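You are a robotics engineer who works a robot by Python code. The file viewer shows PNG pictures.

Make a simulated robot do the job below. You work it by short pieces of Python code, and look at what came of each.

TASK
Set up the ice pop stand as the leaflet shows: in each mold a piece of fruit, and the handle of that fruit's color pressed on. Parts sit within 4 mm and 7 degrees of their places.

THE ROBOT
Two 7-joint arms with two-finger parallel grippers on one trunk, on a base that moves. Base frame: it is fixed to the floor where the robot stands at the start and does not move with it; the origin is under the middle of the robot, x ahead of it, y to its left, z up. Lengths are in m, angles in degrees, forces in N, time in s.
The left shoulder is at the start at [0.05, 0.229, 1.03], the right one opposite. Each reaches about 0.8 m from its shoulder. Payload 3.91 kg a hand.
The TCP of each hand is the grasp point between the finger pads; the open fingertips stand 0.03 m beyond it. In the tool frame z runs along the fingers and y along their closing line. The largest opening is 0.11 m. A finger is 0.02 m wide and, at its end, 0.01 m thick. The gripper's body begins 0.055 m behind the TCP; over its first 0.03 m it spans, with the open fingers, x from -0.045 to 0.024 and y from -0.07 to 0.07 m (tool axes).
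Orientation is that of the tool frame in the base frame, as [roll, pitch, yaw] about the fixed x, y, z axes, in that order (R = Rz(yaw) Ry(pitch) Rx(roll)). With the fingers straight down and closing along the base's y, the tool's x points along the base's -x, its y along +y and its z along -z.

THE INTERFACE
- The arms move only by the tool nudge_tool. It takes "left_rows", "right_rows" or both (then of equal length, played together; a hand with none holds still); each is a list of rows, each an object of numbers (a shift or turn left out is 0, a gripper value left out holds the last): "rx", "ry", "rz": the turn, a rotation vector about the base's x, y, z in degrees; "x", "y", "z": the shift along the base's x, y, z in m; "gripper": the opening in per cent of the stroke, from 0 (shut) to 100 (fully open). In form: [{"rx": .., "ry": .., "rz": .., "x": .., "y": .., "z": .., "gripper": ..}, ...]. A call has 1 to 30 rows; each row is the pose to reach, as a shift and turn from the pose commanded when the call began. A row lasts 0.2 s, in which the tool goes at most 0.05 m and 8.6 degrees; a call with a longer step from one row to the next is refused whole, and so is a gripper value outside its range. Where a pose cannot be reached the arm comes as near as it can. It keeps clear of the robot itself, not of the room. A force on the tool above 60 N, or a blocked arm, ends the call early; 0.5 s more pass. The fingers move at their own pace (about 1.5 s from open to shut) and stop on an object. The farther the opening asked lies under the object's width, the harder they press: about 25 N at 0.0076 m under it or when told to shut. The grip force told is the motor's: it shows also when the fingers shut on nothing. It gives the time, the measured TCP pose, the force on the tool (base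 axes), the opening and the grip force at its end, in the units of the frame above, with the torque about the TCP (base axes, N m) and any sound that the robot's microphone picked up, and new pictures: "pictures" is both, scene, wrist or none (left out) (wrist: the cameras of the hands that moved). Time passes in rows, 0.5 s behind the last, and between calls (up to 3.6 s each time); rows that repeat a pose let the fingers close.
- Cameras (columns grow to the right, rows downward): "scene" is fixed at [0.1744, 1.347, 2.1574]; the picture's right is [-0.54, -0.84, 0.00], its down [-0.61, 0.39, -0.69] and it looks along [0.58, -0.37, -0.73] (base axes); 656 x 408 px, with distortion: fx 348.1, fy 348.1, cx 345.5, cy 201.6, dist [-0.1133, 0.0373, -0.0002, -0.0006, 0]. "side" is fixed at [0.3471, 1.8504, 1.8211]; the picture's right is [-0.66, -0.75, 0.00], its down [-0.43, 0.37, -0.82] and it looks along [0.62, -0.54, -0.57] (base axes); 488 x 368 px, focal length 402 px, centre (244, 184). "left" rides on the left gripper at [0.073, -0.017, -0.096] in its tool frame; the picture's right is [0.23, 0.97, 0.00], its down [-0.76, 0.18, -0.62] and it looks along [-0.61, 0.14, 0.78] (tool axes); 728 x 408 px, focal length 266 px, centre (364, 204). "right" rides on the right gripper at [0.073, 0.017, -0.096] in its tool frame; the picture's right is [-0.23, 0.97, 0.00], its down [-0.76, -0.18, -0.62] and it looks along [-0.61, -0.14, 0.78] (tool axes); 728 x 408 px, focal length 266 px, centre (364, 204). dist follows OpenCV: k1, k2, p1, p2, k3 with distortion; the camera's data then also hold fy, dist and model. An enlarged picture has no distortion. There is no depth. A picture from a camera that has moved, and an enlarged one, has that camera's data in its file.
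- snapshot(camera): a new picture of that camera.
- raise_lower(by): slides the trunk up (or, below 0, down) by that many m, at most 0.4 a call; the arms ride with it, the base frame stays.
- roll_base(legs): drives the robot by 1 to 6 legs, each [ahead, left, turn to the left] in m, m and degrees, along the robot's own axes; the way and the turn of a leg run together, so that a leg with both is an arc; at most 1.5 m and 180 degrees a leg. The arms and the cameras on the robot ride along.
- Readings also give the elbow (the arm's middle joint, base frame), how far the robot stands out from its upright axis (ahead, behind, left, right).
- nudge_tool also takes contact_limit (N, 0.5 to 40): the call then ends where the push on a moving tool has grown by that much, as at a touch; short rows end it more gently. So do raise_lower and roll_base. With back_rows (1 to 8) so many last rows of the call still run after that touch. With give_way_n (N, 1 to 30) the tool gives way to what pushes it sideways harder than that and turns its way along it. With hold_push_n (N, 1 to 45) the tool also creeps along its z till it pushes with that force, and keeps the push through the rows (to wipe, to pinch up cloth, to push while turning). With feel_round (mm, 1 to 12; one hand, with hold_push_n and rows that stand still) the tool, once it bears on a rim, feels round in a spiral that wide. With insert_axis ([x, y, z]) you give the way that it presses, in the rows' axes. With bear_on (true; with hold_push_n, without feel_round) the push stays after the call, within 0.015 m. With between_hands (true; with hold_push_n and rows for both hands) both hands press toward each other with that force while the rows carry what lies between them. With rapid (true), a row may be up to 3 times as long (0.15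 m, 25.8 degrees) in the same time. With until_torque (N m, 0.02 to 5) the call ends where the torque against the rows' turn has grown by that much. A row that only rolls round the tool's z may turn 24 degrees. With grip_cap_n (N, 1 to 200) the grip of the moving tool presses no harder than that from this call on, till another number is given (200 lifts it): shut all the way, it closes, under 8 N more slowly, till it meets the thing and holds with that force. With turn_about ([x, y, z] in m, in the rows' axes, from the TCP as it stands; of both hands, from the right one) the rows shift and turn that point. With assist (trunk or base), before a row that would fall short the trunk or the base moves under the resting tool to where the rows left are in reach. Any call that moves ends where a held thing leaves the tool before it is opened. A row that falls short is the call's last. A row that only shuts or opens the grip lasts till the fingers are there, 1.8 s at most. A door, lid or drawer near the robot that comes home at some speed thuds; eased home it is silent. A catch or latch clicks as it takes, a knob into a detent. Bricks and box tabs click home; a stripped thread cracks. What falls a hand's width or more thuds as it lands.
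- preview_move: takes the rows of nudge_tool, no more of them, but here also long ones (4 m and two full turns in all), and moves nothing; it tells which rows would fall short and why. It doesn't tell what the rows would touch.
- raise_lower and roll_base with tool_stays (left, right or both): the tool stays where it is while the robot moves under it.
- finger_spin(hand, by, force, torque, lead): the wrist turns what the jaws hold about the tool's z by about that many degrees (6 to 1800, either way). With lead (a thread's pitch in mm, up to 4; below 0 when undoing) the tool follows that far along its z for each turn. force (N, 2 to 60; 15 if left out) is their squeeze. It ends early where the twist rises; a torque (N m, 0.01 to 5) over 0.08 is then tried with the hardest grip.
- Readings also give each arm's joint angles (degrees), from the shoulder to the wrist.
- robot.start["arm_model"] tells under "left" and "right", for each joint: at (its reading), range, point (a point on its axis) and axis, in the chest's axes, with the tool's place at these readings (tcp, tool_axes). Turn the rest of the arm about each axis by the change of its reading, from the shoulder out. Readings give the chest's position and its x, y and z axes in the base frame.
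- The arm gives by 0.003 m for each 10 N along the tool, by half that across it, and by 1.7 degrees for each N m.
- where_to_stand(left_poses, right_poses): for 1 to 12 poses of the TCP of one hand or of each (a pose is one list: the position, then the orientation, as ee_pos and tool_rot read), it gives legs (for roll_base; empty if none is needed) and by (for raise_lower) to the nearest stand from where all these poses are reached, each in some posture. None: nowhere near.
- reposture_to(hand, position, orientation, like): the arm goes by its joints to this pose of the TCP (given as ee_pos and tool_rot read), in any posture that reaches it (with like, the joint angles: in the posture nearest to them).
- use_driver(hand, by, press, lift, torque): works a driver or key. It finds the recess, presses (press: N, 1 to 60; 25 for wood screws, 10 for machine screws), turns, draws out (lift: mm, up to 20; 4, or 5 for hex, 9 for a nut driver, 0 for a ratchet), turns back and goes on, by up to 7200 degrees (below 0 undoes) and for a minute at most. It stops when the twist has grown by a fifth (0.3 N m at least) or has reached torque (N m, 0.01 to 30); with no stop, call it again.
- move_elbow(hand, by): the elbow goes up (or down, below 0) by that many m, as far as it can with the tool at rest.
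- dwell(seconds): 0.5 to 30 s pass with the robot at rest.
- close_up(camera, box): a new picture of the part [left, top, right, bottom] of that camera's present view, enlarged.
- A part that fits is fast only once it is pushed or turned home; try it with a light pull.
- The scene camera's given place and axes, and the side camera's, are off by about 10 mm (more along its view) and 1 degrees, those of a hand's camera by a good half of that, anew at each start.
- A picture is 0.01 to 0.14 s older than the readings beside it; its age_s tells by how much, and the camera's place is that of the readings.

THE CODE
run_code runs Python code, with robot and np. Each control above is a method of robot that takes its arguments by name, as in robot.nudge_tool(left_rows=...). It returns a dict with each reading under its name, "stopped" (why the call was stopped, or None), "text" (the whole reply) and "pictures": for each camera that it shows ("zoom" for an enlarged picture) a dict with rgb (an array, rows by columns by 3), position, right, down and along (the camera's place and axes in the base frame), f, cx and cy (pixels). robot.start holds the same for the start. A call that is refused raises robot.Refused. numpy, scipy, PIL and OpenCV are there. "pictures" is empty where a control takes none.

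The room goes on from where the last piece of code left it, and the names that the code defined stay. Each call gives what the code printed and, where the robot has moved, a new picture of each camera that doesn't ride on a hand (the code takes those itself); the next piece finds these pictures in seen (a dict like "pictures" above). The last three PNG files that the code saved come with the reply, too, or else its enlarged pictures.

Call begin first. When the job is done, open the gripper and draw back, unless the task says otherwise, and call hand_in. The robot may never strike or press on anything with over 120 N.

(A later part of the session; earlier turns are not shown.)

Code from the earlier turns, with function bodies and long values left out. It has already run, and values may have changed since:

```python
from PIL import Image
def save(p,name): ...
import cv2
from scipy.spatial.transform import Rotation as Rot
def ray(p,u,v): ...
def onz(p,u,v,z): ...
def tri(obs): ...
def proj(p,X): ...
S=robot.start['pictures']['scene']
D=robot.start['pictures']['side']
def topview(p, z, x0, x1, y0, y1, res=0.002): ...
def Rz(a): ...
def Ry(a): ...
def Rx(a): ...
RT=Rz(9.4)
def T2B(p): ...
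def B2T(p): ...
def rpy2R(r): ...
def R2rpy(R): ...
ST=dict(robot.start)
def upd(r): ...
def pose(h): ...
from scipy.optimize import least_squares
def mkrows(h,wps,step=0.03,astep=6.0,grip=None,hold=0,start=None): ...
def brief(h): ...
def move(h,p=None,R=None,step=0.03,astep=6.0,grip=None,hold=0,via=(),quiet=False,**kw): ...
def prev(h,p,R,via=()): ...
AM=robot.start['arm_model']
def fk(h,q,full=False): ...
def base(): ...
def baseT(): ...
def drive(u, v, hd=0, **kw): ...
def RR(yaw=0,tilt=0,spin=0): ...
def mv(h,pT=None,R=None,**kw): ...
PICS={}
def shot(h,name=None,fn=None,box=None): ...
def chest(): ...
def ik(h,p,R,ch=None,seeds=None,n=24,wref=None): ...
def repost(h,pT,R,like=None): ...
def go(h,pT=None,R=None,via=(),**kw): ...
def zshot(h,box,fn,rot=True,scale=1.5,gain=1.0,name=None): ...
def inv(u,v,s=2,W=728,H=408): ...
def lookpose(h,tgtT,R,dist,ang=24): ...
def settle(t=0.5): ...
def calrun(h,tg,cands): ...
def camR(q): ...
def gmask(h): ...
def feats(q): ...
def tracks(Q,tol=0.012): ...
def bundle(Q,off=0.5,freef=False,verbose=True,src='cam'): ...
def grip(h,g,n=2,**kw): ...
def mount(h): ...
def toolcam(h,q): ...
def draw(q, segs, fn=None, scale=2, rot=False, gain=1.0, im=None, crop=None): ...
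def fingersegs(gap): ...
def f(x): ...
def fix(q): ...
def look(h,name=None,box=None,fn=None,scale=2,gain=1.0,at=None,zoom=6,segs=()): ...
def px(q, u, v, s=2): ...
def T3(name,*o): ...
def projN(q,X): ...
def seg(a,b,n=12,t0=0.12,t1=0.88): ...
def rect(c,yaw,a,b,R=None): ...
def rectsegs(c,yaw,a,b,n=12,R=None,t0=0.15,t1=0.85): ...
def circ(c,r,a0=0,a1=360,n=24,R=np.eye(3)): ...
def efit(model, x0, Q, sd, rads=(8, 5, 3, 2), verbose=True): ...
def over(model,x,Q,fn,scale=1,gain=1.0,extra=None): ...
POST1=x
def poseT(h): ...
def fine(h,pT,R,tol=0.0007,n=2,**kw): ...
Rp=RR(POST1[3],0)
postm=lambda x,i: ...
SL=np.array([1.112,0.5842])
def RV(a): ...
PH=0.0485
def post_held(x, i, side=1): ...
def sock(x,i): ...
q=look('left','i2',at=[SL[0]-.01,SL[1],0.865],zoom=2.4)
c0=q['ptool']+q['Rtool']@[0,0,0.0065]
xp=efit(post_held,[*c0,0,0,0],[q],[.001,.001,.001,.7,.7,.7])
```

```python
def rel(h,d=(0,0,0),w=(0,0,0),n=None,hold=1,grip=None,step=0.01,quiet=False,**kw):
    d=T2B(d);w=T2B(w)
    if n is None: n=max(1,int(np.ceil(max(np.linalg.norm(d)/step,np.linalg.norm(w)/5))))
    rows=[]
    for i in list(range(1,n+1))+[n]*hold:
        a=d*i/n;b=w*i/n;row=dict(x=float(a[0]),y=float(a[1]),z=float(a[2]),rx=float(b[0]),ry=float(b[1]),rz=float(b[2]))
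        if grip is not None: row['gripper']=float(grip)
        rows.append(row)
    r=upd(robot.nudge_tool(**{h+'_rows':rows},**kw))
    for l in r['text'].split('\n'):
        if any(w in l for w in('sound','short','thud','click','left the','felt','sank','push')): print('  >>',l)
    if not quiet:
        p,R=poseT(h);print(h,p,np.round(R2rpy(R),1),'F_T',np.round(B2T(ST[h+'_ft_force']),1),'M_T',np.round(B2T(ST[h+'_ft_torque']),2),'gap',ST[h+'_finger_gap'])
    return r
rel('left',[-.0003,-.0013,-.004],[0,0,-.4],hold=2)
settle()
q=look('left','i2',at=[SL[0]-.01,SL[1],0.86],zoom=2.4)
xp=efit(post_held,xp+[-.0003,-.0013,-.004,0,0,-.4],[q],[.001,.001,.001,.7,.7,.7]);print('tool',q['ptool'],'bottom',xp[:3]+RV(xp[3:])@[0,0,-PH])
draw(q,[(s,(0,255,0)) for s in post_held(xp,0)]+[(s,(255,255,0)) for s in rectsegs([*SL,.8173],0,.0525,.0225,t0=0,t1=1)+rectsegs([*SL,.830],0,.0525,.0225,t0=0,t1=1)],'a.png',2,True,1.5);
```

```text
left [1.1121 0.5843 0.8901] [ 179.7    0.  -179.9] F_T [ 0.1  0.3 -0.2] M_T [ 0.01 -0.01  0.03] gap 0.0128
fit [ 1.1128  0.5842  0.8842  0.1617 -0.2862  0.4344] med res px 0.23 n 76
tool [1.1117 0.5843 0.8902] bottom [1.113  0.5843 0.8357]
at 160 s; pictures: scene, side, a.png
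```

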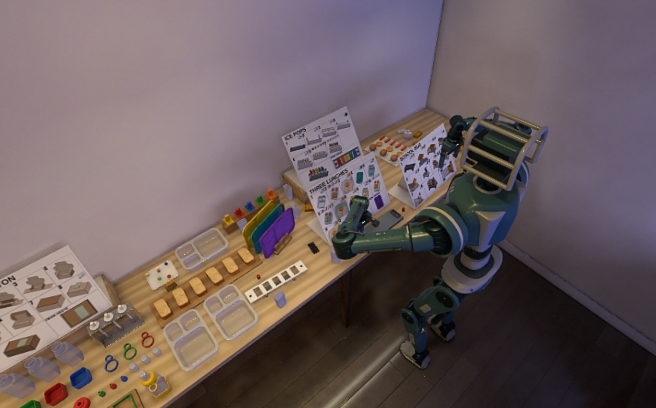

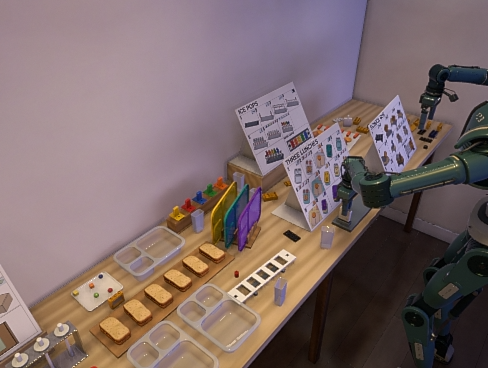

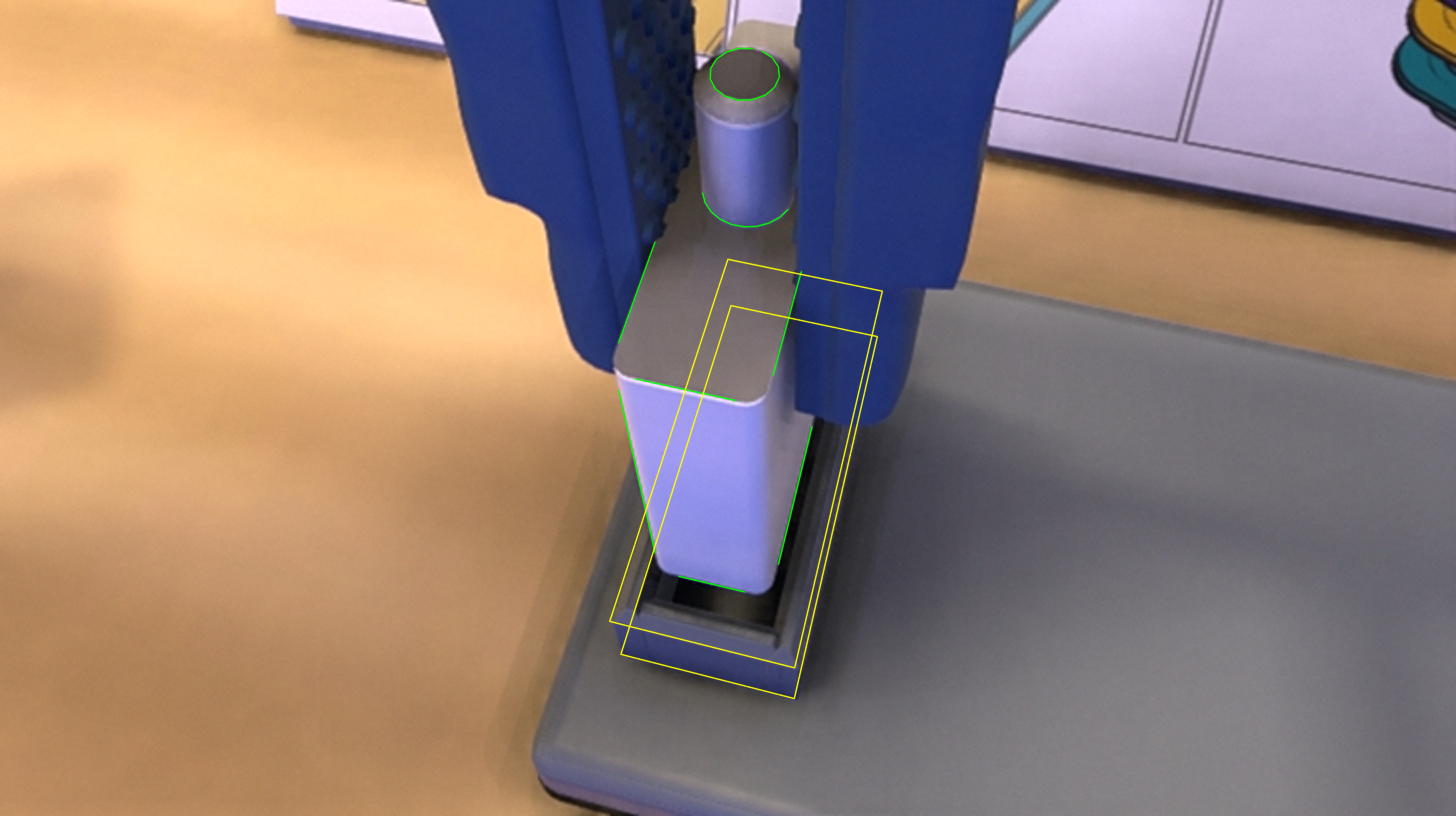

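```python
r=rel('left',[-.0006,0,-.023],step=0.0015,contact_limit=6)
print(r['text'][:300])
q=look('left','i3',at=[SL[0]-.01,SL[1],0.845],zoom=2.4,fn='a.png',gain=1.4,segs=[(s,(255,255,0)) for s in rectsegs([*SL,.8173],0,.0525,.0225,t0=0,t1=1)])
```

```text
STOPPED: stopped in row 17 (left hand): the force on the tool changed by as much as was asked; the commanded pose now lies on the row's line, as far along as the tool got
left [1.1117 0.5844 0.8718] [ 179.7    0.  -179.9] F_T [0.9 0.1 1.2] M_T [ 0.04  0.03 -0.02] gap 0.0128
clock: 163.7
left_ee_pos: [1.0013, 0.7581, 0.8718]
left_tool_rot: [179.7, 0.0, -170.5]
left_ft_force: [0.9, 0.2, 1.2]
left_ft_torque: [0.03, 0.04, -0.02]
left_finger_gap: 0.0128
left_grasp_force: 24.9
left_joint angles: [67.5, 45.5, -95.2, 99.1, 70.1, -72.3, 57.6]
left_elbow: [0.7974, 0.9575, 1.16]
at 164 s; pictures: scene, side, a.png
```

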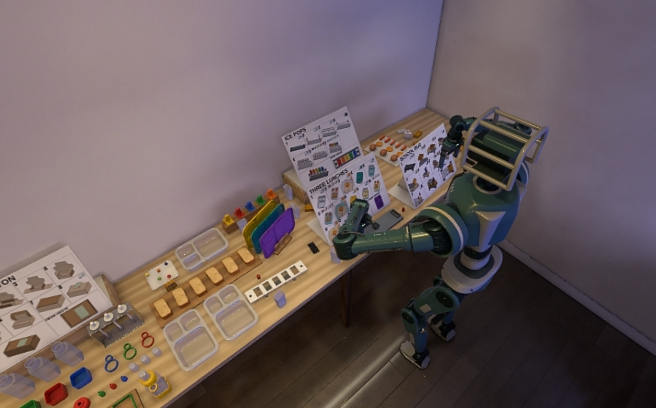

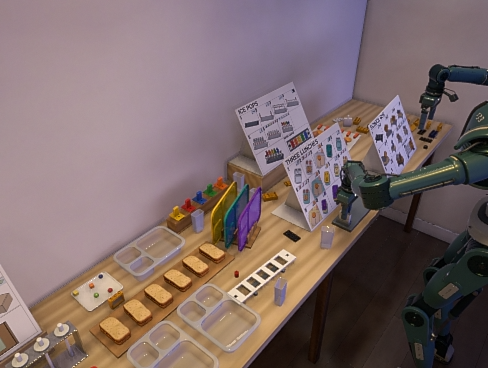

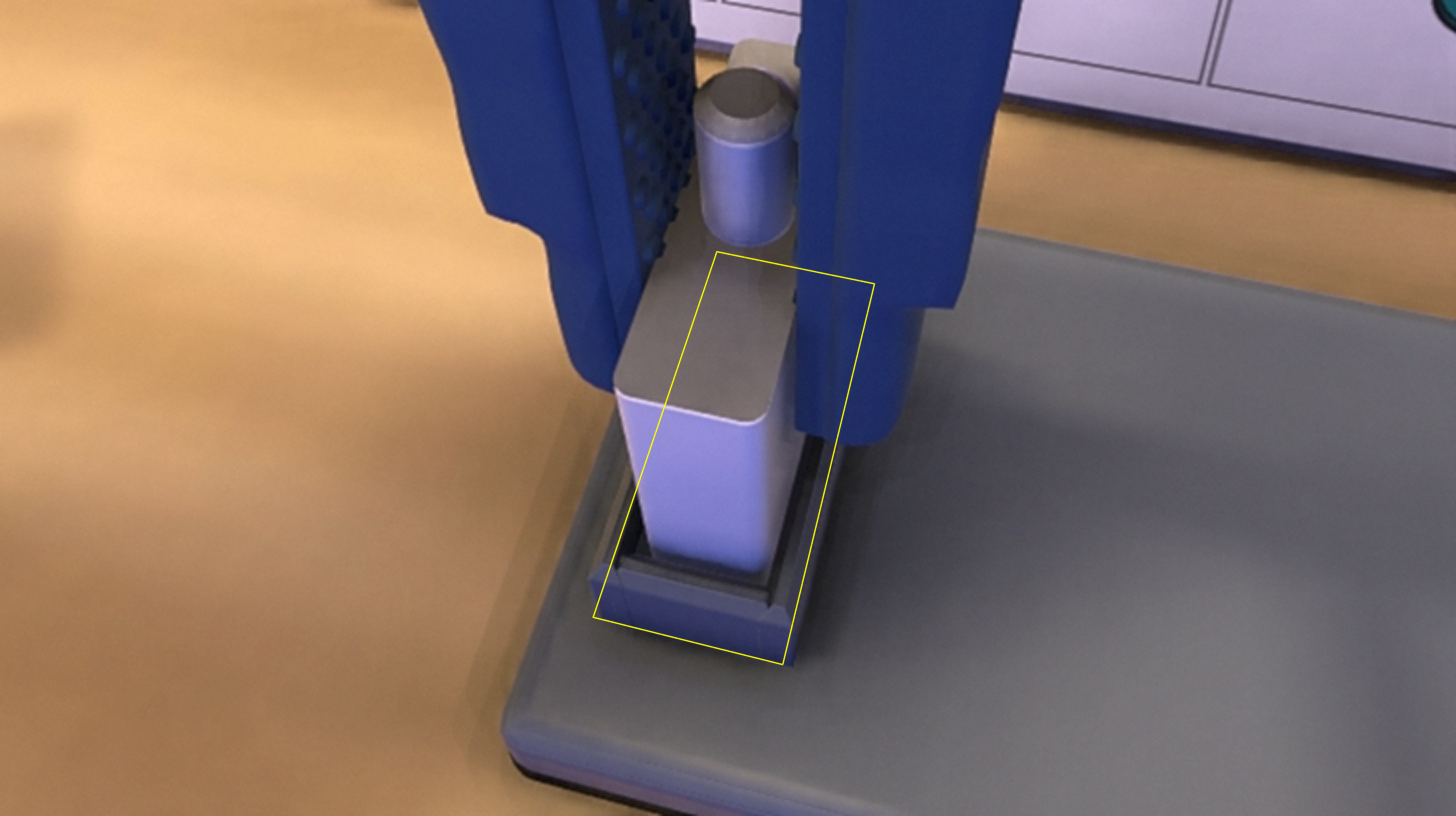

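```python
r=rel('left',[0,0,-.008],step=0.001,contact_limit=15)
r=settle(1.0);print(B2T(ST['left_ft_force']),poseT('left')[0])
r=rel('left',[0,0,.003],step=0.0005,contact_limit=2.5)
r=settle(1.0);print(B2T(ST['left_ft_force']),poseT('left')[0])
```

```text
STOPPED: stopped in row 9 (left hand): the force on the tool changed by as much as was asked; the commanded pose now lies on the row's line, as far along as the tool got
left [1.1114 0.5846 0.8717] [179.8  -0.3 180. ] F_T [ 0.2 -0.5  1.4] M_T [-0.03  0.04  0.02] gap 0.0128
[ 0.5763 -0.8049  3.6   ] [1.1114 0.5846 0.8716]
left [1.1135 0.5849 0.8729] [179.8  -0.3 179.9] F_T [-0.4 -0.6 -0.8] M_T [-0.05  0.02  0.  ] gap 0.0128
[-0.4763 -0.428  -1.3   ] [1.1136 0.585  0.8729]
at 169 s; pictures: scene, side
```

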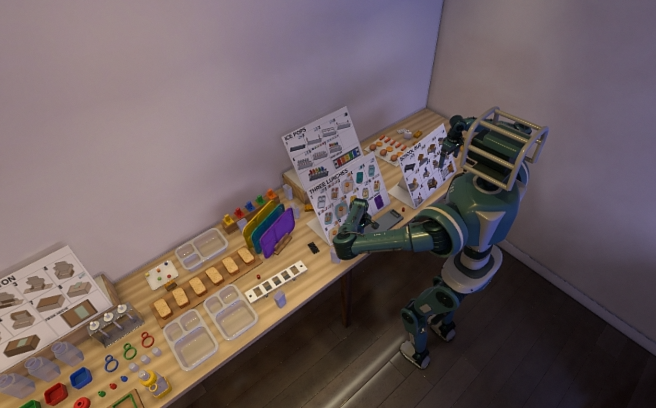

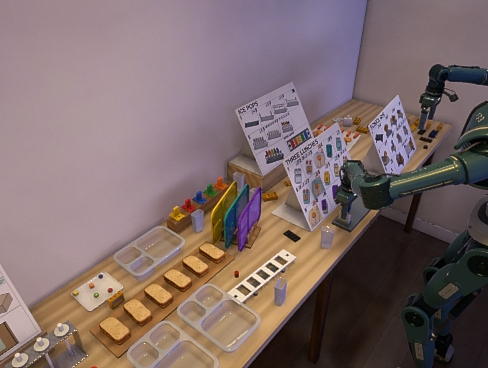

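```python
r=rel('left',[0,0,.002],step=0.0005,contact_limit=3)
r=settle(1.5);print(B2T(ST['left_ft_force']),poseT('left')[0])
q=look('left','i4',at=[SL[0]-.01,SL[1],0.845],zoom=2.4,fn='a.png',gain=1.4,segs=[(s,(255,255,0)) for s in rectsegs([*SL,.8173],0,.0525,.0225,t0=0,t1=1)])
```

```text
left [1.1129 0.5827 0.8748] [ 179.7   -0.3 -180. ] F_T [-0.9  0.3 -0.3] M_T [-0.01  0.03  0.01] gap 0.0128
[-1.0689  0.2783 -0.9   ] [1.1129 0.5827 0.875 ]
at 172 s; pictures: scene, side, a.png
```

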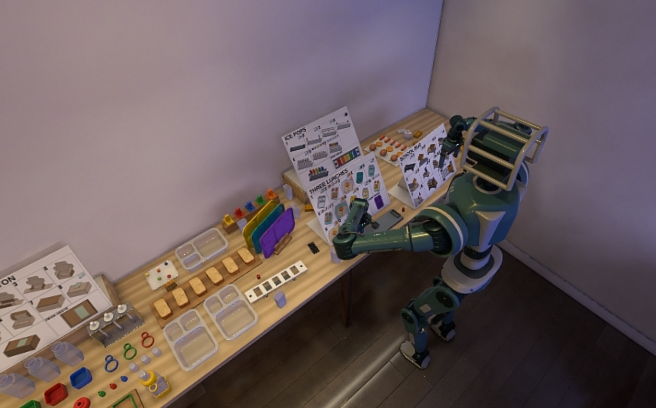

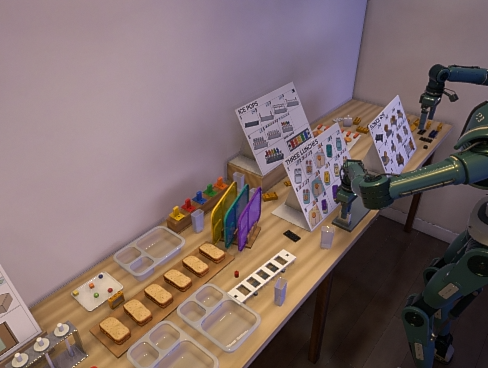

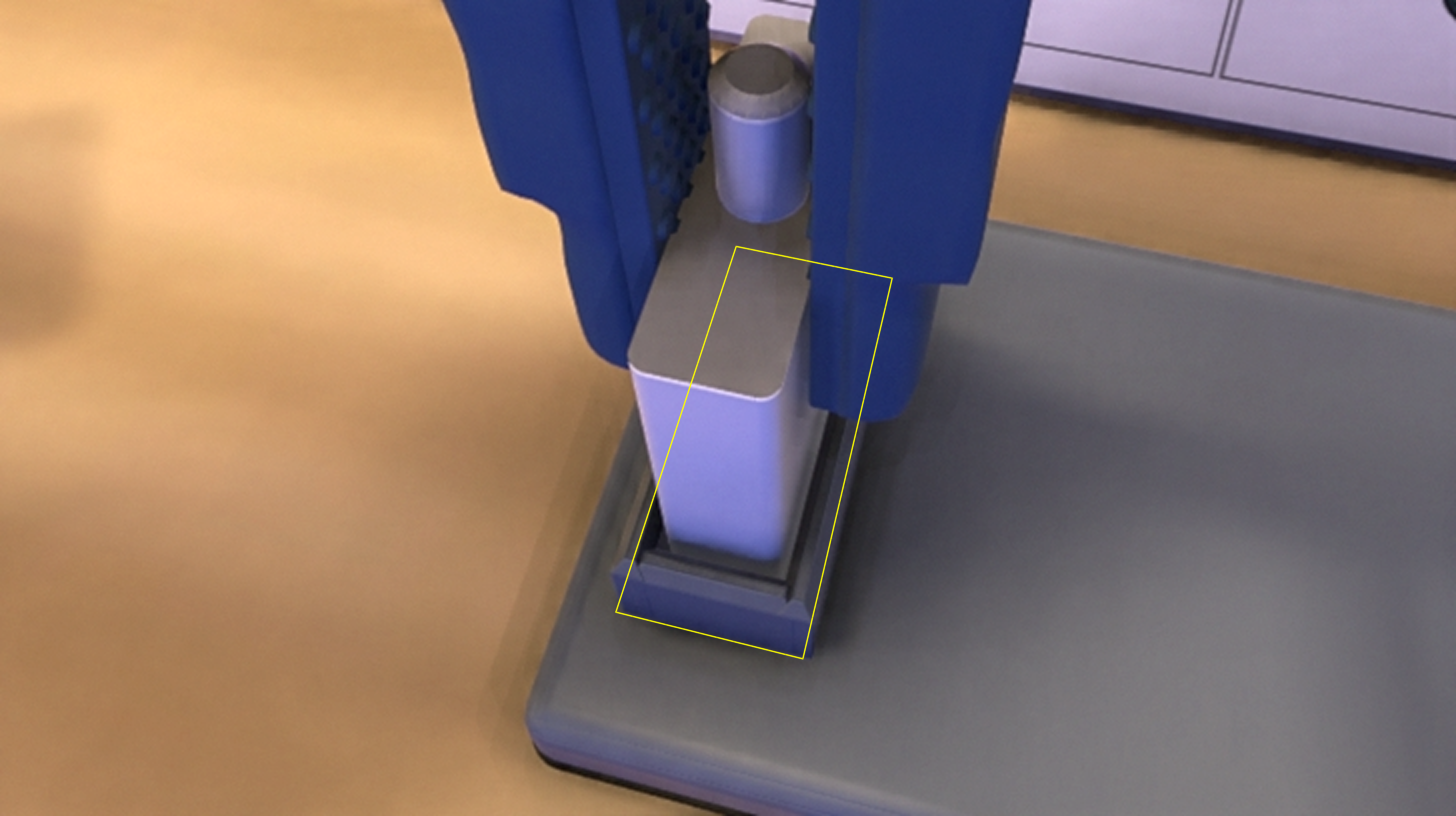

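```python
r=rel('left',[-.0005,0,-.009],step=0.001,contact_limit=10)
grip('left',35,n=3)
rel('left',[0,0,.08],step=0.015)
settle();q=look('left','i5',at=[SL[0],SL[1],0.85],zoom=3,fn='a.png',gain=1.2)
x=efit(lambda x,i:rectsegs(x[:3],x[3],.044,.0141),[*SL,.8658,0],[q],[.002,.002,.0005,2])
```

```text
left [1.112  0.583  0.8711] [ 179.6   -0.4 -179.9] F_T [-0.9  1.3  9. ] M_T [0.07 0.12 0.03] gap 0.0128
left gap 0.0388 gf 0.1 F [-0.4, -0.5, 0.6]
left [1.1117 0.5844 0.9471] [ 179.7   -0.3 -179.9] F_T [-0.   1.1 -0.3] M_T [-0.01 -0.03 -0.01] gap 0.0388
fit [1.1133 0.5843 0.8657 0.1461] med res px 0.18 n 48
at 178 s; pictures: scene, side, a.png
```

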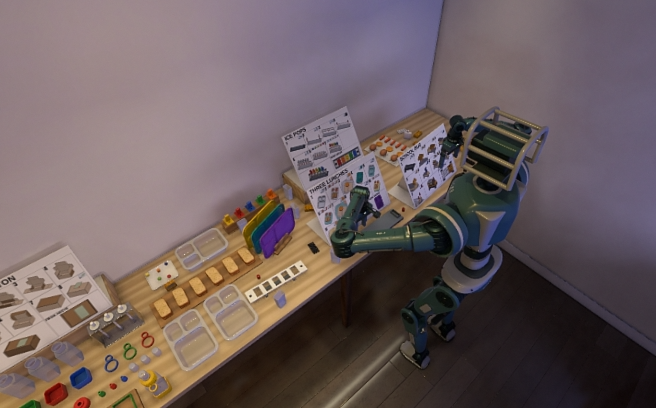

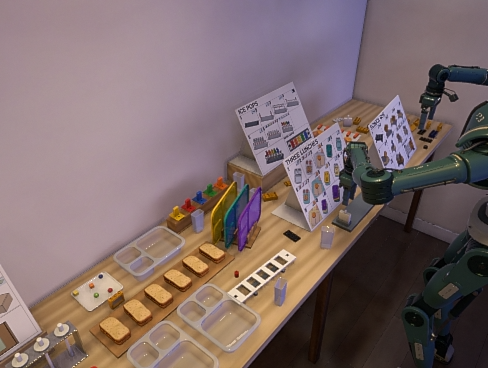

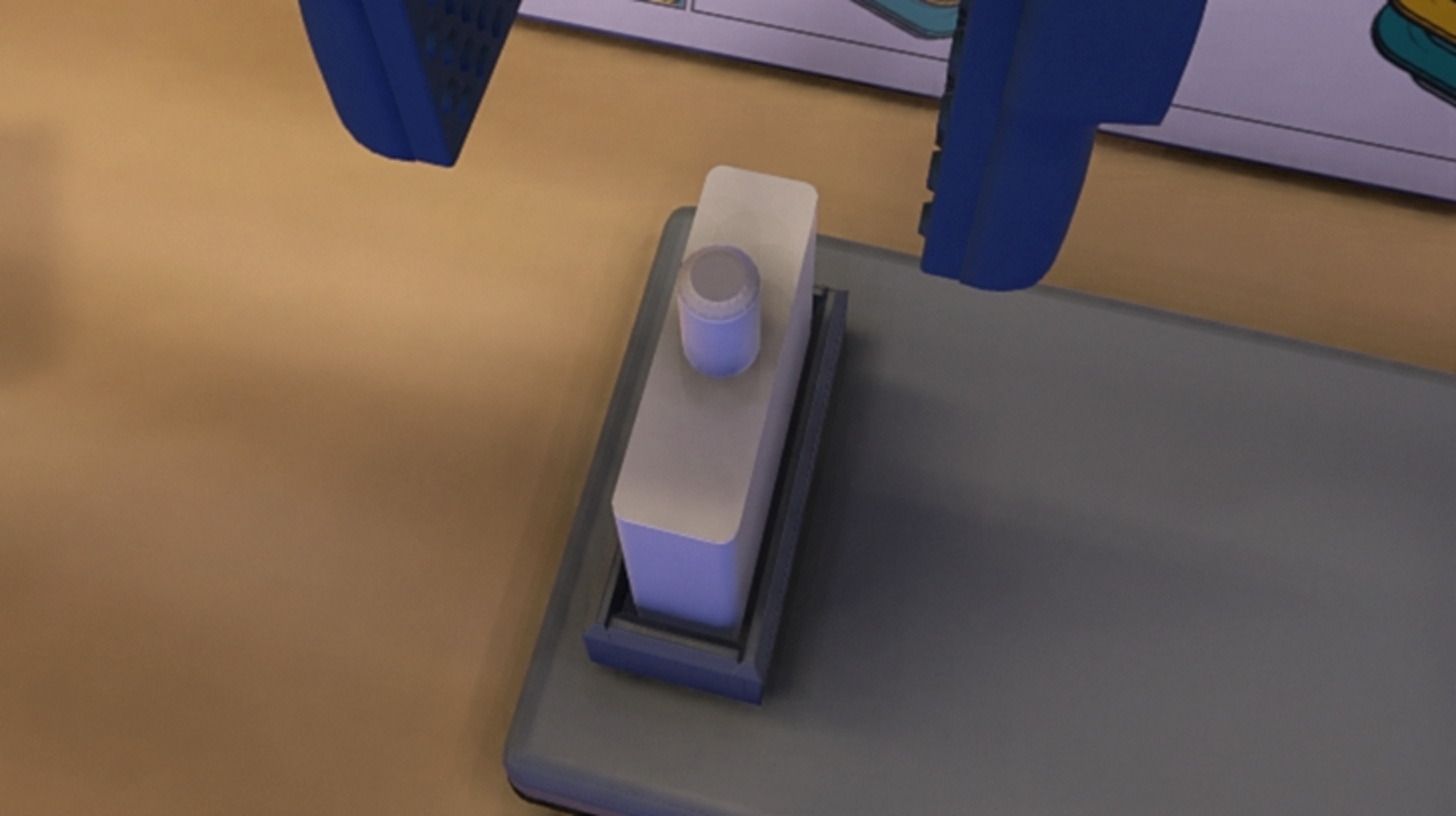

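```python
go('left',[1.02,0.62,1.1],RR(0,0),quiet=True)
drive(0.68,0.1,0)
go('right',[1.06,-0.25,1.08],RR(0,0));settle();look('right','r1',fn='a.png')
go('right',[1.22,-0.3,1.22],RR(0,12));settle();look('right','r2',fn='b.png')
go('right',[1.27,-0.05,1.22],RR(0,15));settle();look('right','r3',fn='c.png');
```

```text
baseT (array([0.6809, 0.0951]), 0.1999999999999993) stands [0.4, 0.295, 0.565, 0.588] chest z 1.2478
right T [ 1.0608 -0.249   1.0789] rpyT [-180.    -0.2 -179.9] F [-0.5, 0.4, -0.1] gap 0.1097 gf 0.1 q [81.6, 76.6, -76.6, 117.7, 90.9, -95.7, 41.1] elbT [ 0.8239 -0.4312  1.2411]
   err mm 1.7 deg 0.2
right T [ 1.2211 -0.2993  1.2199] rpyT [-179.9   12.1  179.9] F [-0.1, -0.5, 0.6] gap 0.1097 gf 0.0 q [96.4, 55.9, -70.3, 77.0, 83.1, -103.9, 20.0] elbT [ 0.9206 -0.3784  1.2818]
   err mm 1.3 deg 0.2
right T [ 1.2681 -0.0523  1.2213] rpyT [-179.8   14.7  179.7] F [-0.7, 0.5, 0.4] gap 0.1097 gf 0.1 q [97.5, 25.0, -73.1, 71.6, 79.0, -101.2, 45.2] elbT [ 1.0187 -0.2475  1.2979]
   err mm 3.3 deg 0.5
at 190 s; pictures: scene, side, a.png, b.png, c.png
```

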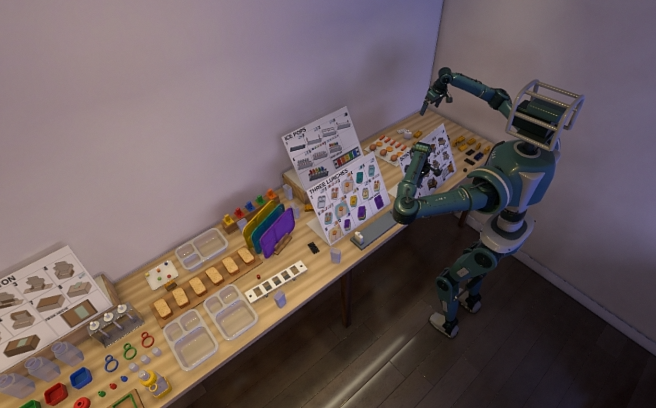

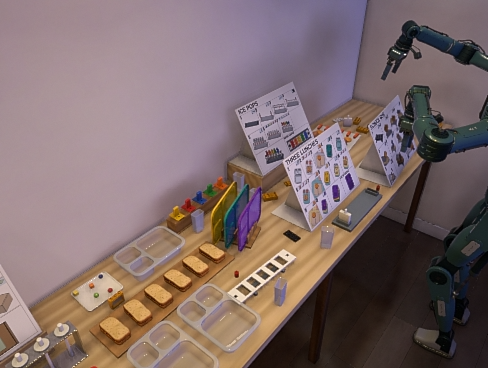

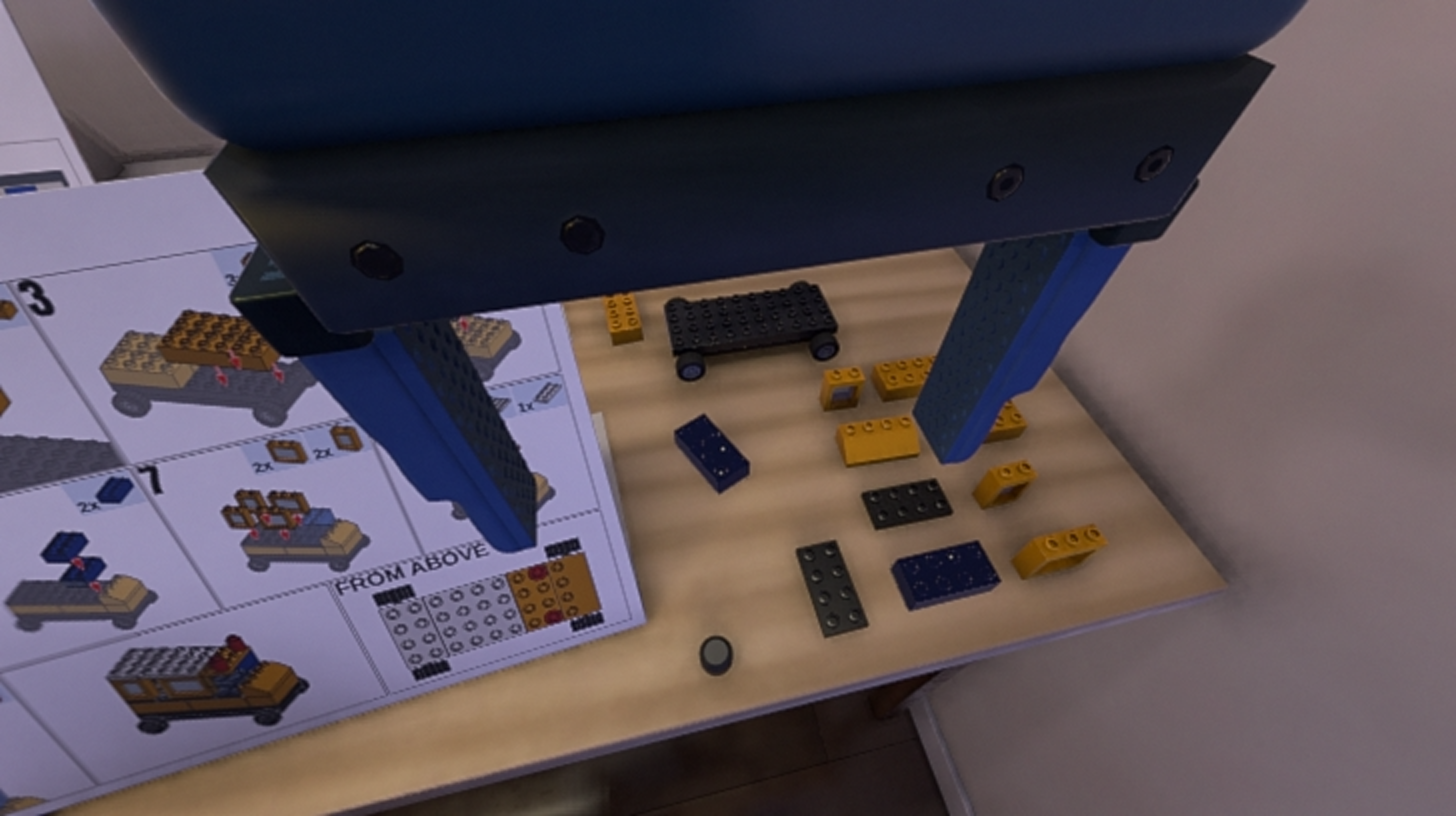

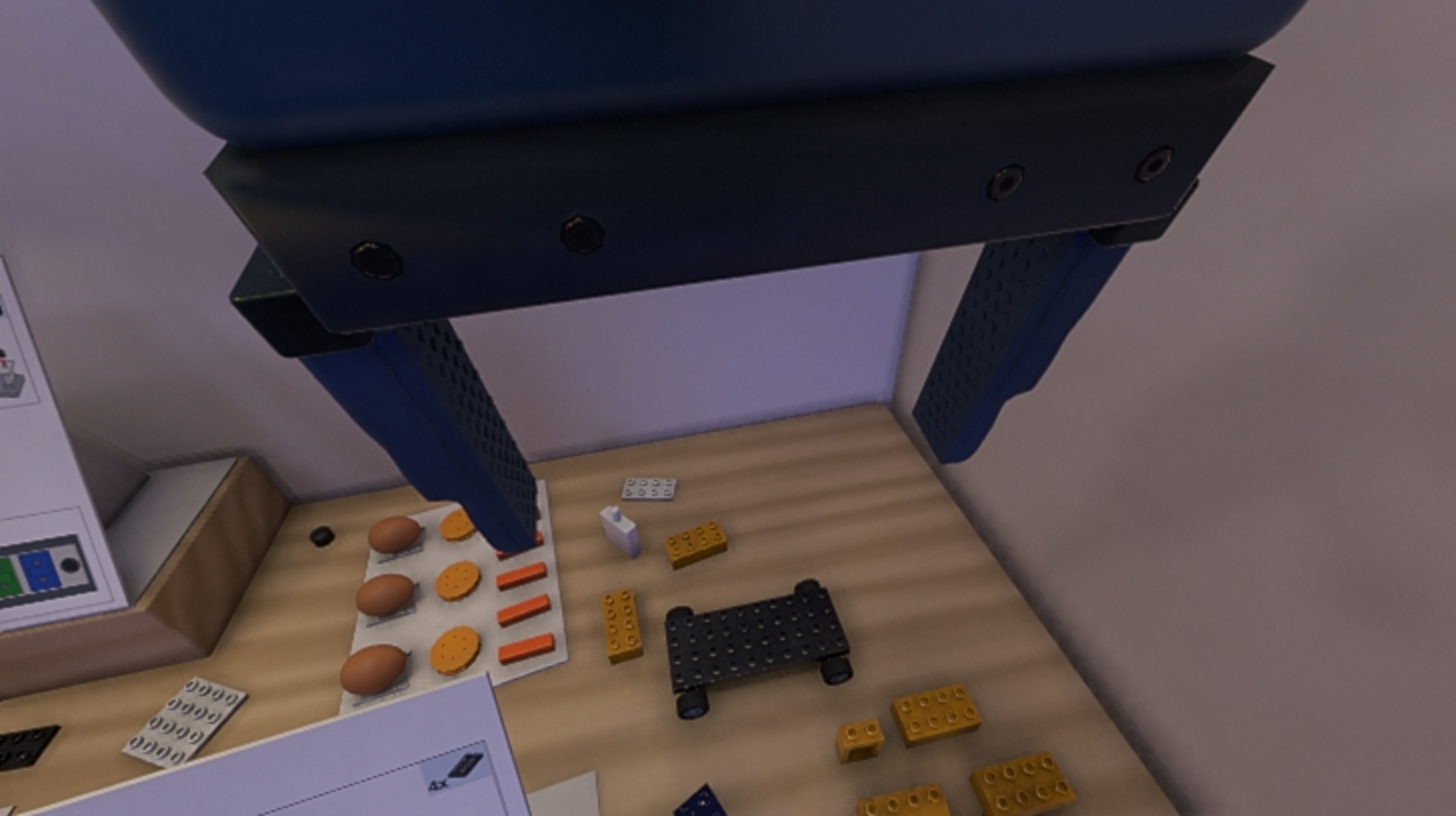

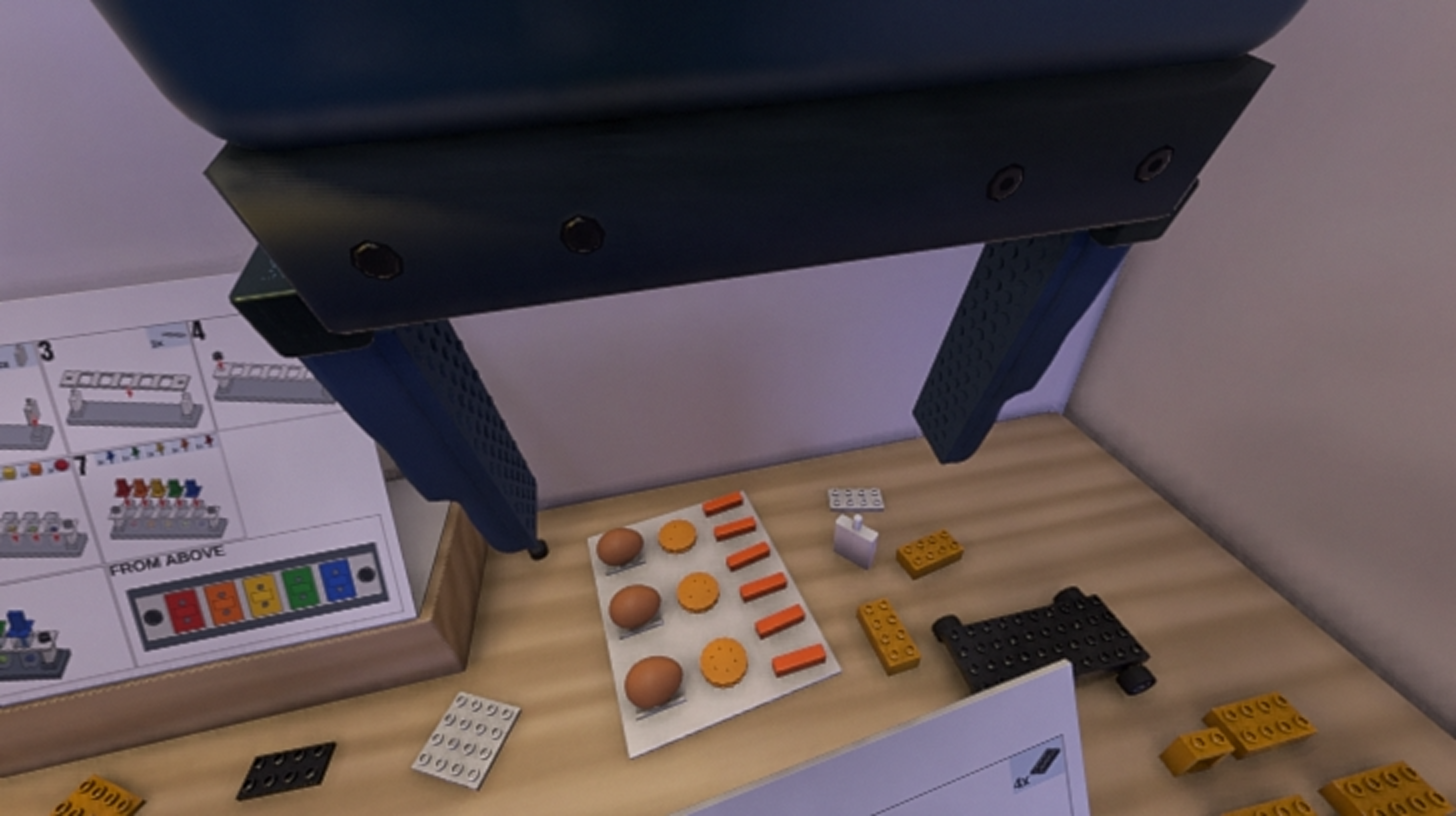

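```python
for k in('L0','L1','L2','L3','L4'): fix(PICS[k])
ZT=0.802
def OZ(n,k,u,v,z=ZT):
    X=onz(*px(PICS[k],u,v),z);print(n,X);return X
P2=T3('post2 pin',('r2',615,511),('r3',858,519))
C2=T3('cap2',('r2',321,536),('r3',538,549),('L4',770,424))
T3('bus TR',('r2',488,675),('r3',1071,662))
T3('icebox front right bottom',('r2',208,656),('r3',466,668),('L4',737,510))
T3('icebox front right top',('r2',144,610),('r3',430,622),('L4',739,449))
T3('ice BR',('r2',128,606),('r3',416,617),('L4',731,446))
T3('table back right',('r2',886,404),('r3',1060,413))
T3('tray corner',('r2',567,660),('r3',840,671))
OZ('table front right','r1',1226,586);OZ('front edge','r1',500,783);OZ('front edge','b1',450,812);OZ('front edge','k1',0,556);OZ('front edge','k1',820,812)
OZ('bus BR','r1',645,624,0.808);C1=OZ('cap1 top','r1',717,652,0.82);OZ('back edge','r2',300,503)
OZ('leg top','r1',905,690,0.77);OZ('leg foot','r1',884,717,0.0)
OZ('wall foot','r1',915,715,0.0);OZ('wall foot','r1',950,810,0.0)
OZ('bus foot back','b2',843,342);OZ('bus foot back r','r2',596,772)
X,e=tri([px(PICS['L4'],757,636),(dict(S,position=B2T(S['position']),right=B2T(S['right']),down=B2T(S['down']),along=B2T(S['along'])),399,159.5)]);print('bus TL',X,e)
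T3('lunch TL',('k3',1139,471),('L0',1455-463*2,815-145*2),('L1',1455-568*2,815-127*2));T3('lunch TR',('L4',622,420),('L1',1455-192*2,815-31*2))
T3('ice TL',('L1',1455-407*2,815-247*2),('L2',1455-459*2,815-238*2),('L0',1455-358*2,815-226*2))
r=robot.close_up(camera='side',box=[380,170,488,368]); save(r['pictures']['zoom'],'a.png');ZS=r['pictures']['zoom']
r=robot.close_up(camera='scene',box=[400,190,560,350]); save(r['pictures']['zoom'],'b.png');ZC=r['pictures']['zoom']
```

```text
post2 pin [ 1.5106 -0.2214  0.8655] [0.13 0.13]
cap2 [1.6102 0.1258 0.8083] [1.4  0.76 1.61]
bus TR [ 1.2546 -0.1871  1.0657] [0.17 0.17]
icebox front right bottom [1.4813 0.1852 0.8067] [0.51 1.32 1.33]
icebox front right top [1.4835 0.188  0.8896] [0.38 2.22 2.59]
ice BR [1.4846 0.1965 0.8963] [0.42 0.61 0.2 ]
table back right [ 1.6746 -0.6161  0.7961] [0.54 0.54]
tray corner [ 1.3942 -0.1588  0.8041] [0.07 0.07]
table front right [ 1.0412 -0.6069  0.802 ]
front edge [ 1.036  -0.1046  0.802 ]
front edge [1.0439 0.6483 0.802 ]
front edge [1.0458 1.4816 0.802 ]
front edge [1.0391 0.9532 0.802 ]
bus BR [ 1.1044 -0.1983  0.808 ]
cap1 top [ 1.0735 -0.2415  0.82  ]
back edge [1.6829 0.1787 0.802 ]
leg top [ 1.0332 -0.365   0.77  ]
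leg foot [ 1.0894 -0.5633  0.    ]
wall foot [ 1.0793 -0.6234  0.    ]
wall foot [ 0.9293 -0.6198  0.    ]
bus foot back [1.2606 0.2329 0.802 ]
bus foot back r [ 1.2959 -0.1827  0.802 ]
bus TL [1.2078 0.2296 1.0665] [0.011545040723784305, 0.011545040723784318]
lunch TL [1.3354 0.7011 1.068 ] [0.35 1.56 1.57]
lunch TR [1.3373 0.2814 1.0678] [1.08 1.08]
ice TL [1.6357 0.616  1.1553] [1.45 0.82 0.7 ]
at 190 s; pictures: a.png, b.png
```

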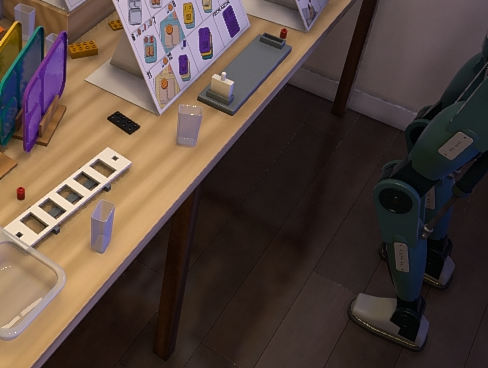

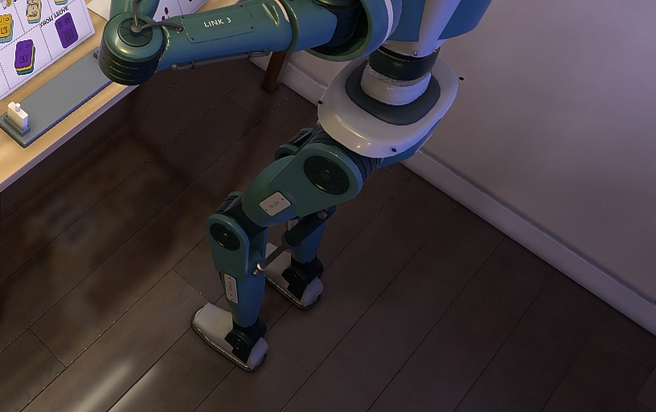

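```python
def toT(q): return dict(q,position=B2T(q['position']),right=B2T(q['right']),down=B2T(q['down']),along=B2T(q['along']))
KP=[((1.3354,0.7011,1.068),(307.5,190.5),(283,163)),((1.3373,0.2814,1.0678),(373,151.5),(338,123)),((1.1854,0.6959,0.8094),(329,245.5),(311,230)),((1.6357,0.616,1.1553),(281.5,137),(235,110)),((1.2546,-0.1871,1.0657),(443,123),(398,94.5)),((1.0682,0.2184,0.8093),(414,209),(390.5,186)),((1.0412,-0.6069,0.802),(501,149),(453,127)),((1.2045,1.1283,0.8192),(252.5,295),(237.5,293)),((1.1816,0.8733,0.8183),(299.5,264.5),(286.5,255.5))]
FD={}
def adj(q,d):
    q=toT(q);R=camR(q)@Rot.from_rotvec(d[3:]).as_matrix()
    q.update(position=q['position']+d[:3],right=R[:,0],down=R[:,1],along=R[:,2]);return q
for nm,q,k in(('scene',S,1),('side',D,2)):
    def f(d):
        c=adj(q,d);r=[]
        for kp in KP:
            o,dd=ray(c,kp[k][0]+.5,kp[k][1]+.5);v=np.array(kp[0])-o;v/=np.linalg.norm(v);r+=list((v-dd)*q['f']/0.7)
        return np.r_[r,d[:3]/.012,d[3:]/.017]
    s=least_squares(f,np.zeros(6));FD[nm]=s.x;print(nm,s.x,np.abs(s.fun).max())
zs=adj(ZS,FD['side']);zc=adj(ZC,FD['scene']);b=np.r_[baseT()[0],0]
for n,a,c in[('knee disc',(396,198),(225,236)),('shin label',(401,256),(231,288)),('thigh label',(458,143),(273,204)),('toe',(350,307),(193,322)),('heel',(420,348),(252,369)),('wall leg foot',(340,117),(268,92))]:
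    X,e=tri([(zs,*a),(zc,*c)]);print(n,X,X-b,e)
print('mid leg foot',onz(zs,163,358,0))
```

```text
scene [ 0.0048 -0.004   0.0093 -0.0016 -0.0061 -0.003 ] 2.2152656712191443
side [-0.0079  0.0089  0.021  -0.0002 -0.0013  0.0017] 2.428652361486514
knee disc [0.758  0.276  0.4938] [0.0772 0.1812 0.4938] [0.0017133317304512225, 0.0017133317304512594]
shin label [0.7023 0.2679 0.3182] [0.0215 0.173  0.3182] [0.001358449724663439, 0.0013584497246631744]
thigh label [0.6866 0.2943 0.7298] [0.0058 0.1995 0.7298] [5.479201565371066e-05, 5.479201565382982e-05]
toe [0.7612 0.2628 0.0431] [0.0804 0.168  0.0431] [0.007803223525695028, 0.007803223525695166]
heel [0.5815 0.2326 0.005 ] [-0.0993  0.1378  0.005 ] [2.6253112168482667e-05, 2.6253112168333782e-05]
wall leg foot [ 1.098  -0.5639 -0.0096] [ 0.4171 -0.6587 -0.0096] [0.0012253688209797056, 0.0012253688209798348]
mid leg foot [1.0974 0.689  0.    ]
at 190 s; pictures: none, as the robot has not moved
```

```python
from scipy.spatial import cKDTree
def quad(a,b,c,d,res=0.008):
    a,b,c,d=map(lambda x:np.array(x,float),(a,b,c,d))
    n=max(2,int(np.linalg.norm(b-a)/res)+2);m=max(2,int(np.linalg.norm(d-a)/res)+2)
    s,t=np.meshgrid(np.linspace(0,1,n),np.linspace(0,1,m));s=s.ravel()[:,None];t=t.ravel()[:,None]
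    return (a*(1-s)+b*s)*(1-t)+(d*(1-s)+c*s)*t
def boxpts(c,yaw,a,b,z0,z1,res=0.008):
    P=rect([c[0],c[1],z1],yaw,a,b);Q=rect([c[0],c[1],z0],yaw,a,b)
    return np.vstack([quad(*P,res)]+[quad(P[i],P[(i+1)%4],Q[(i+1)%4],Q[i],res) for i in range(4)])
OB={}
def addob(n,pts): OB[n]=cKDTree(pts)
addob('lunch',np.vstack([quad((1.1854,0.696,0.805),(1.187,0.277,0.805),(1.3373,0.2814,1.068),(1.3354,0.7011,1.068)),quad((1.19,.66,.805),(1.37,.66,.805),(1.32,.66,1.04),(1.32,.66,1.04)),quad((1.19,.32,.805),(1.37,.32,.805),(1.32,.32,1.04),(1.32,.32,1.04))]))
addob('bus',quad((1.0682,0.2184,0.805),(1.1044,-0.1983,0.805),(1.2546,-0.187,1.066),(1.218,0.23,1.066)))
addob('ice',np.vstack([boxpts((1.582,0.406),0,.2,.44,.8,.892),quad((1.4846,.1965,.896),(1.4846,.616,.896),(1.636,.616,1.155),(1.636,.1965,1.155))]))
addob('wallB',quad((1.69,-.63,.8),(1.69,2,.8),(1.69,2,1.6),(1.69,-.63,1.6),.012))
addob('wallR',quad((0,-.625,.6),(1.69,-.625,.6),(1.69,-.625,1.6),(0,-.625,1.6),.015))
def toolspheres(h,gap=0.04):
    s=[];sy=1 if h=='right' else -1
    for y in np.linspace(-.055,.055,6):
        for x in(-.03,-.01,.009): s.append(((x,y,-.07),.0165));s.append(((x,y,-.095),.018))
    s+=[((0,0,-.125),.045),((0,0,-.16),.045),((0,0,-.19),.05),((.078,sy*.018,-.105),.026),((.05,sy*.01,-.13),.02)]
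    for z in(.022,.005,-.015,-.035):
        for k in(-1,1): s.append(((0,k*(gap/2+.007),z),.011))
    return np.array([a for a,b in s]),np.array([b for a,b in s])
def armspheres(h,q,ch=None,gap=0.04):
    cp,cR=chest() if ch is None else ch
    p,R,J=fk(h,q,True);C=[];r=[];lab=[]
    for nm,a,b,rad in(('upper',J[1],J[3],.062),('fore',J[3],J[4],.06),('fore',J[4],J[5],.048)):
        for t in np.linspace(0,1,9): C.append(a+(b-a)*t);r.append(rad);lab.append(nm)
    c,rr=toolspheres(h,gap);C+=list(p+c@R.T);r+=list(rr);lab+=['finger' if z>-.05 else 'hand' for z in c[:,2]]
    return (cp+np.array(C)@cR.T)@RT,np.array(r),lab
def clear(h,q=None,ch=None,gap=0.04,show=True,top=4):
    q=ST[h+'_joint angles'] if q is None else q
    C,r,lab=armspheres(h,q,ch,gap);o=[]
    for n,t in OB.items():
        d=t.query(C)[0]-r;i=d.argmin();o.append((round(float(d[i]),3),n,lab[i]))
    o.sort()
    if show: print(h,'clear',o[:top])
    return o
def chestat(u,v,hd,z): return T2B([u,v,z]),RT@Rz(hd)
def track(h,wps,q0=None,ch=None,step=0.02,gap=0.04):
    # follow a straight tool path with least joint motion; returns joint path
    cp,cR=chest() if ch is None else ch
    q=np.array(ST[h+'_joint angles'] if q0 is None else q0,float);rg=np.array(AM[h]['range'])
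    p,R=fk(h,q);pp,Rp=cp+cR@p,cR@R;out=[];worst=(9,);emax=0
    for pT,Rn in wps:
        pn=T2B(pT);rv=Rot.from_matrix(Rn@Rp.T).as_rotvec();n=max(1,int(max(np.linalg.norm(pn-pp)/step,np.linalg.norm(rv)/.08)))
        for i in range(1,n+1):
            pc=cR.T@(pp+(pn-pp)*i/n-cp);Rc=cR.T@Rot.from_rotvec(rv*i/n).as_matrix()@Rp;qq=np.clip(q,rg[:,0]+.01,rg[:,1]-.01)
            def f(x):
                a,b=fk(h,x);return np.r_[(a-pc)*1000,Rot.from_matrix(b@Rc.T).as_rotvec()*200,(x-qq)*.03]
            s=least_squares(f,qq,bounds=(rg[:,0],rg[:,1]),max_nfev=25);q=s.x;emax=max(emax,np.linalg.norm(s.fun[:6]))
            c=clear(h,q,(cp,cR),gap,False)[0]
            if c<worst: worst=c
        pp,Rp=pn,Rn;out.append(q)
    print(' track',h,'err %.1f'%emax,'worst',worst,'end q',np.round(q),'elbow',B2T(cp+cR@fk(h,q,True)[2][3]),'end',clear(h,q,(cp,cR),gap,False)[:3])
    return q
clear('right');clear('left')
def armview(cam,box,fn,hands=('left','right'),scale=2):
    q=adj(robot.close_up(camera=cam,box=box)['pictures']['zoom'],FD[cam]);sg=[]
    for h in hands:
        C,r,l=armspheres(h,ST[h+'_joint angles'],gap=ST[h+'_finger_gap'])
        for c,rr in zip(C,r): sg.append((circ(c,rr,R=camR(q)),(255,255,0)))
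    draw(q,sg,fn,scale,False,1.5);return q
armview('side',[370,5,488,95],'a.png')
r=robot.close_up(camera='side',box=[370,5,450,85]);Image.fromarray(cv2.resize(np.clip(r['pictures']['zoom']['rgb']*1.6,0,255).astype(np.uint8),None,fx=2,fy=2)).save('b.png')
look('right','p2b',at=P2-[0,0,.03],zoom=6,fn='c.png');
```

```text
right clear [(0.126, 'bus', 'finger'), (0.316, 'wallR', 'upper'), (0.33, 'lunch', 'finger'), (0.392, 'ice', 'finger')]
left clear [(0.187, 'bus', 'finger'), (0.27, 'lunch', 'finger'), (0.488, 'ice', 'finger'), (0.622, 'wallB', 'hand')]
at 190 s; pictures: a.png, b.png, c.png
```

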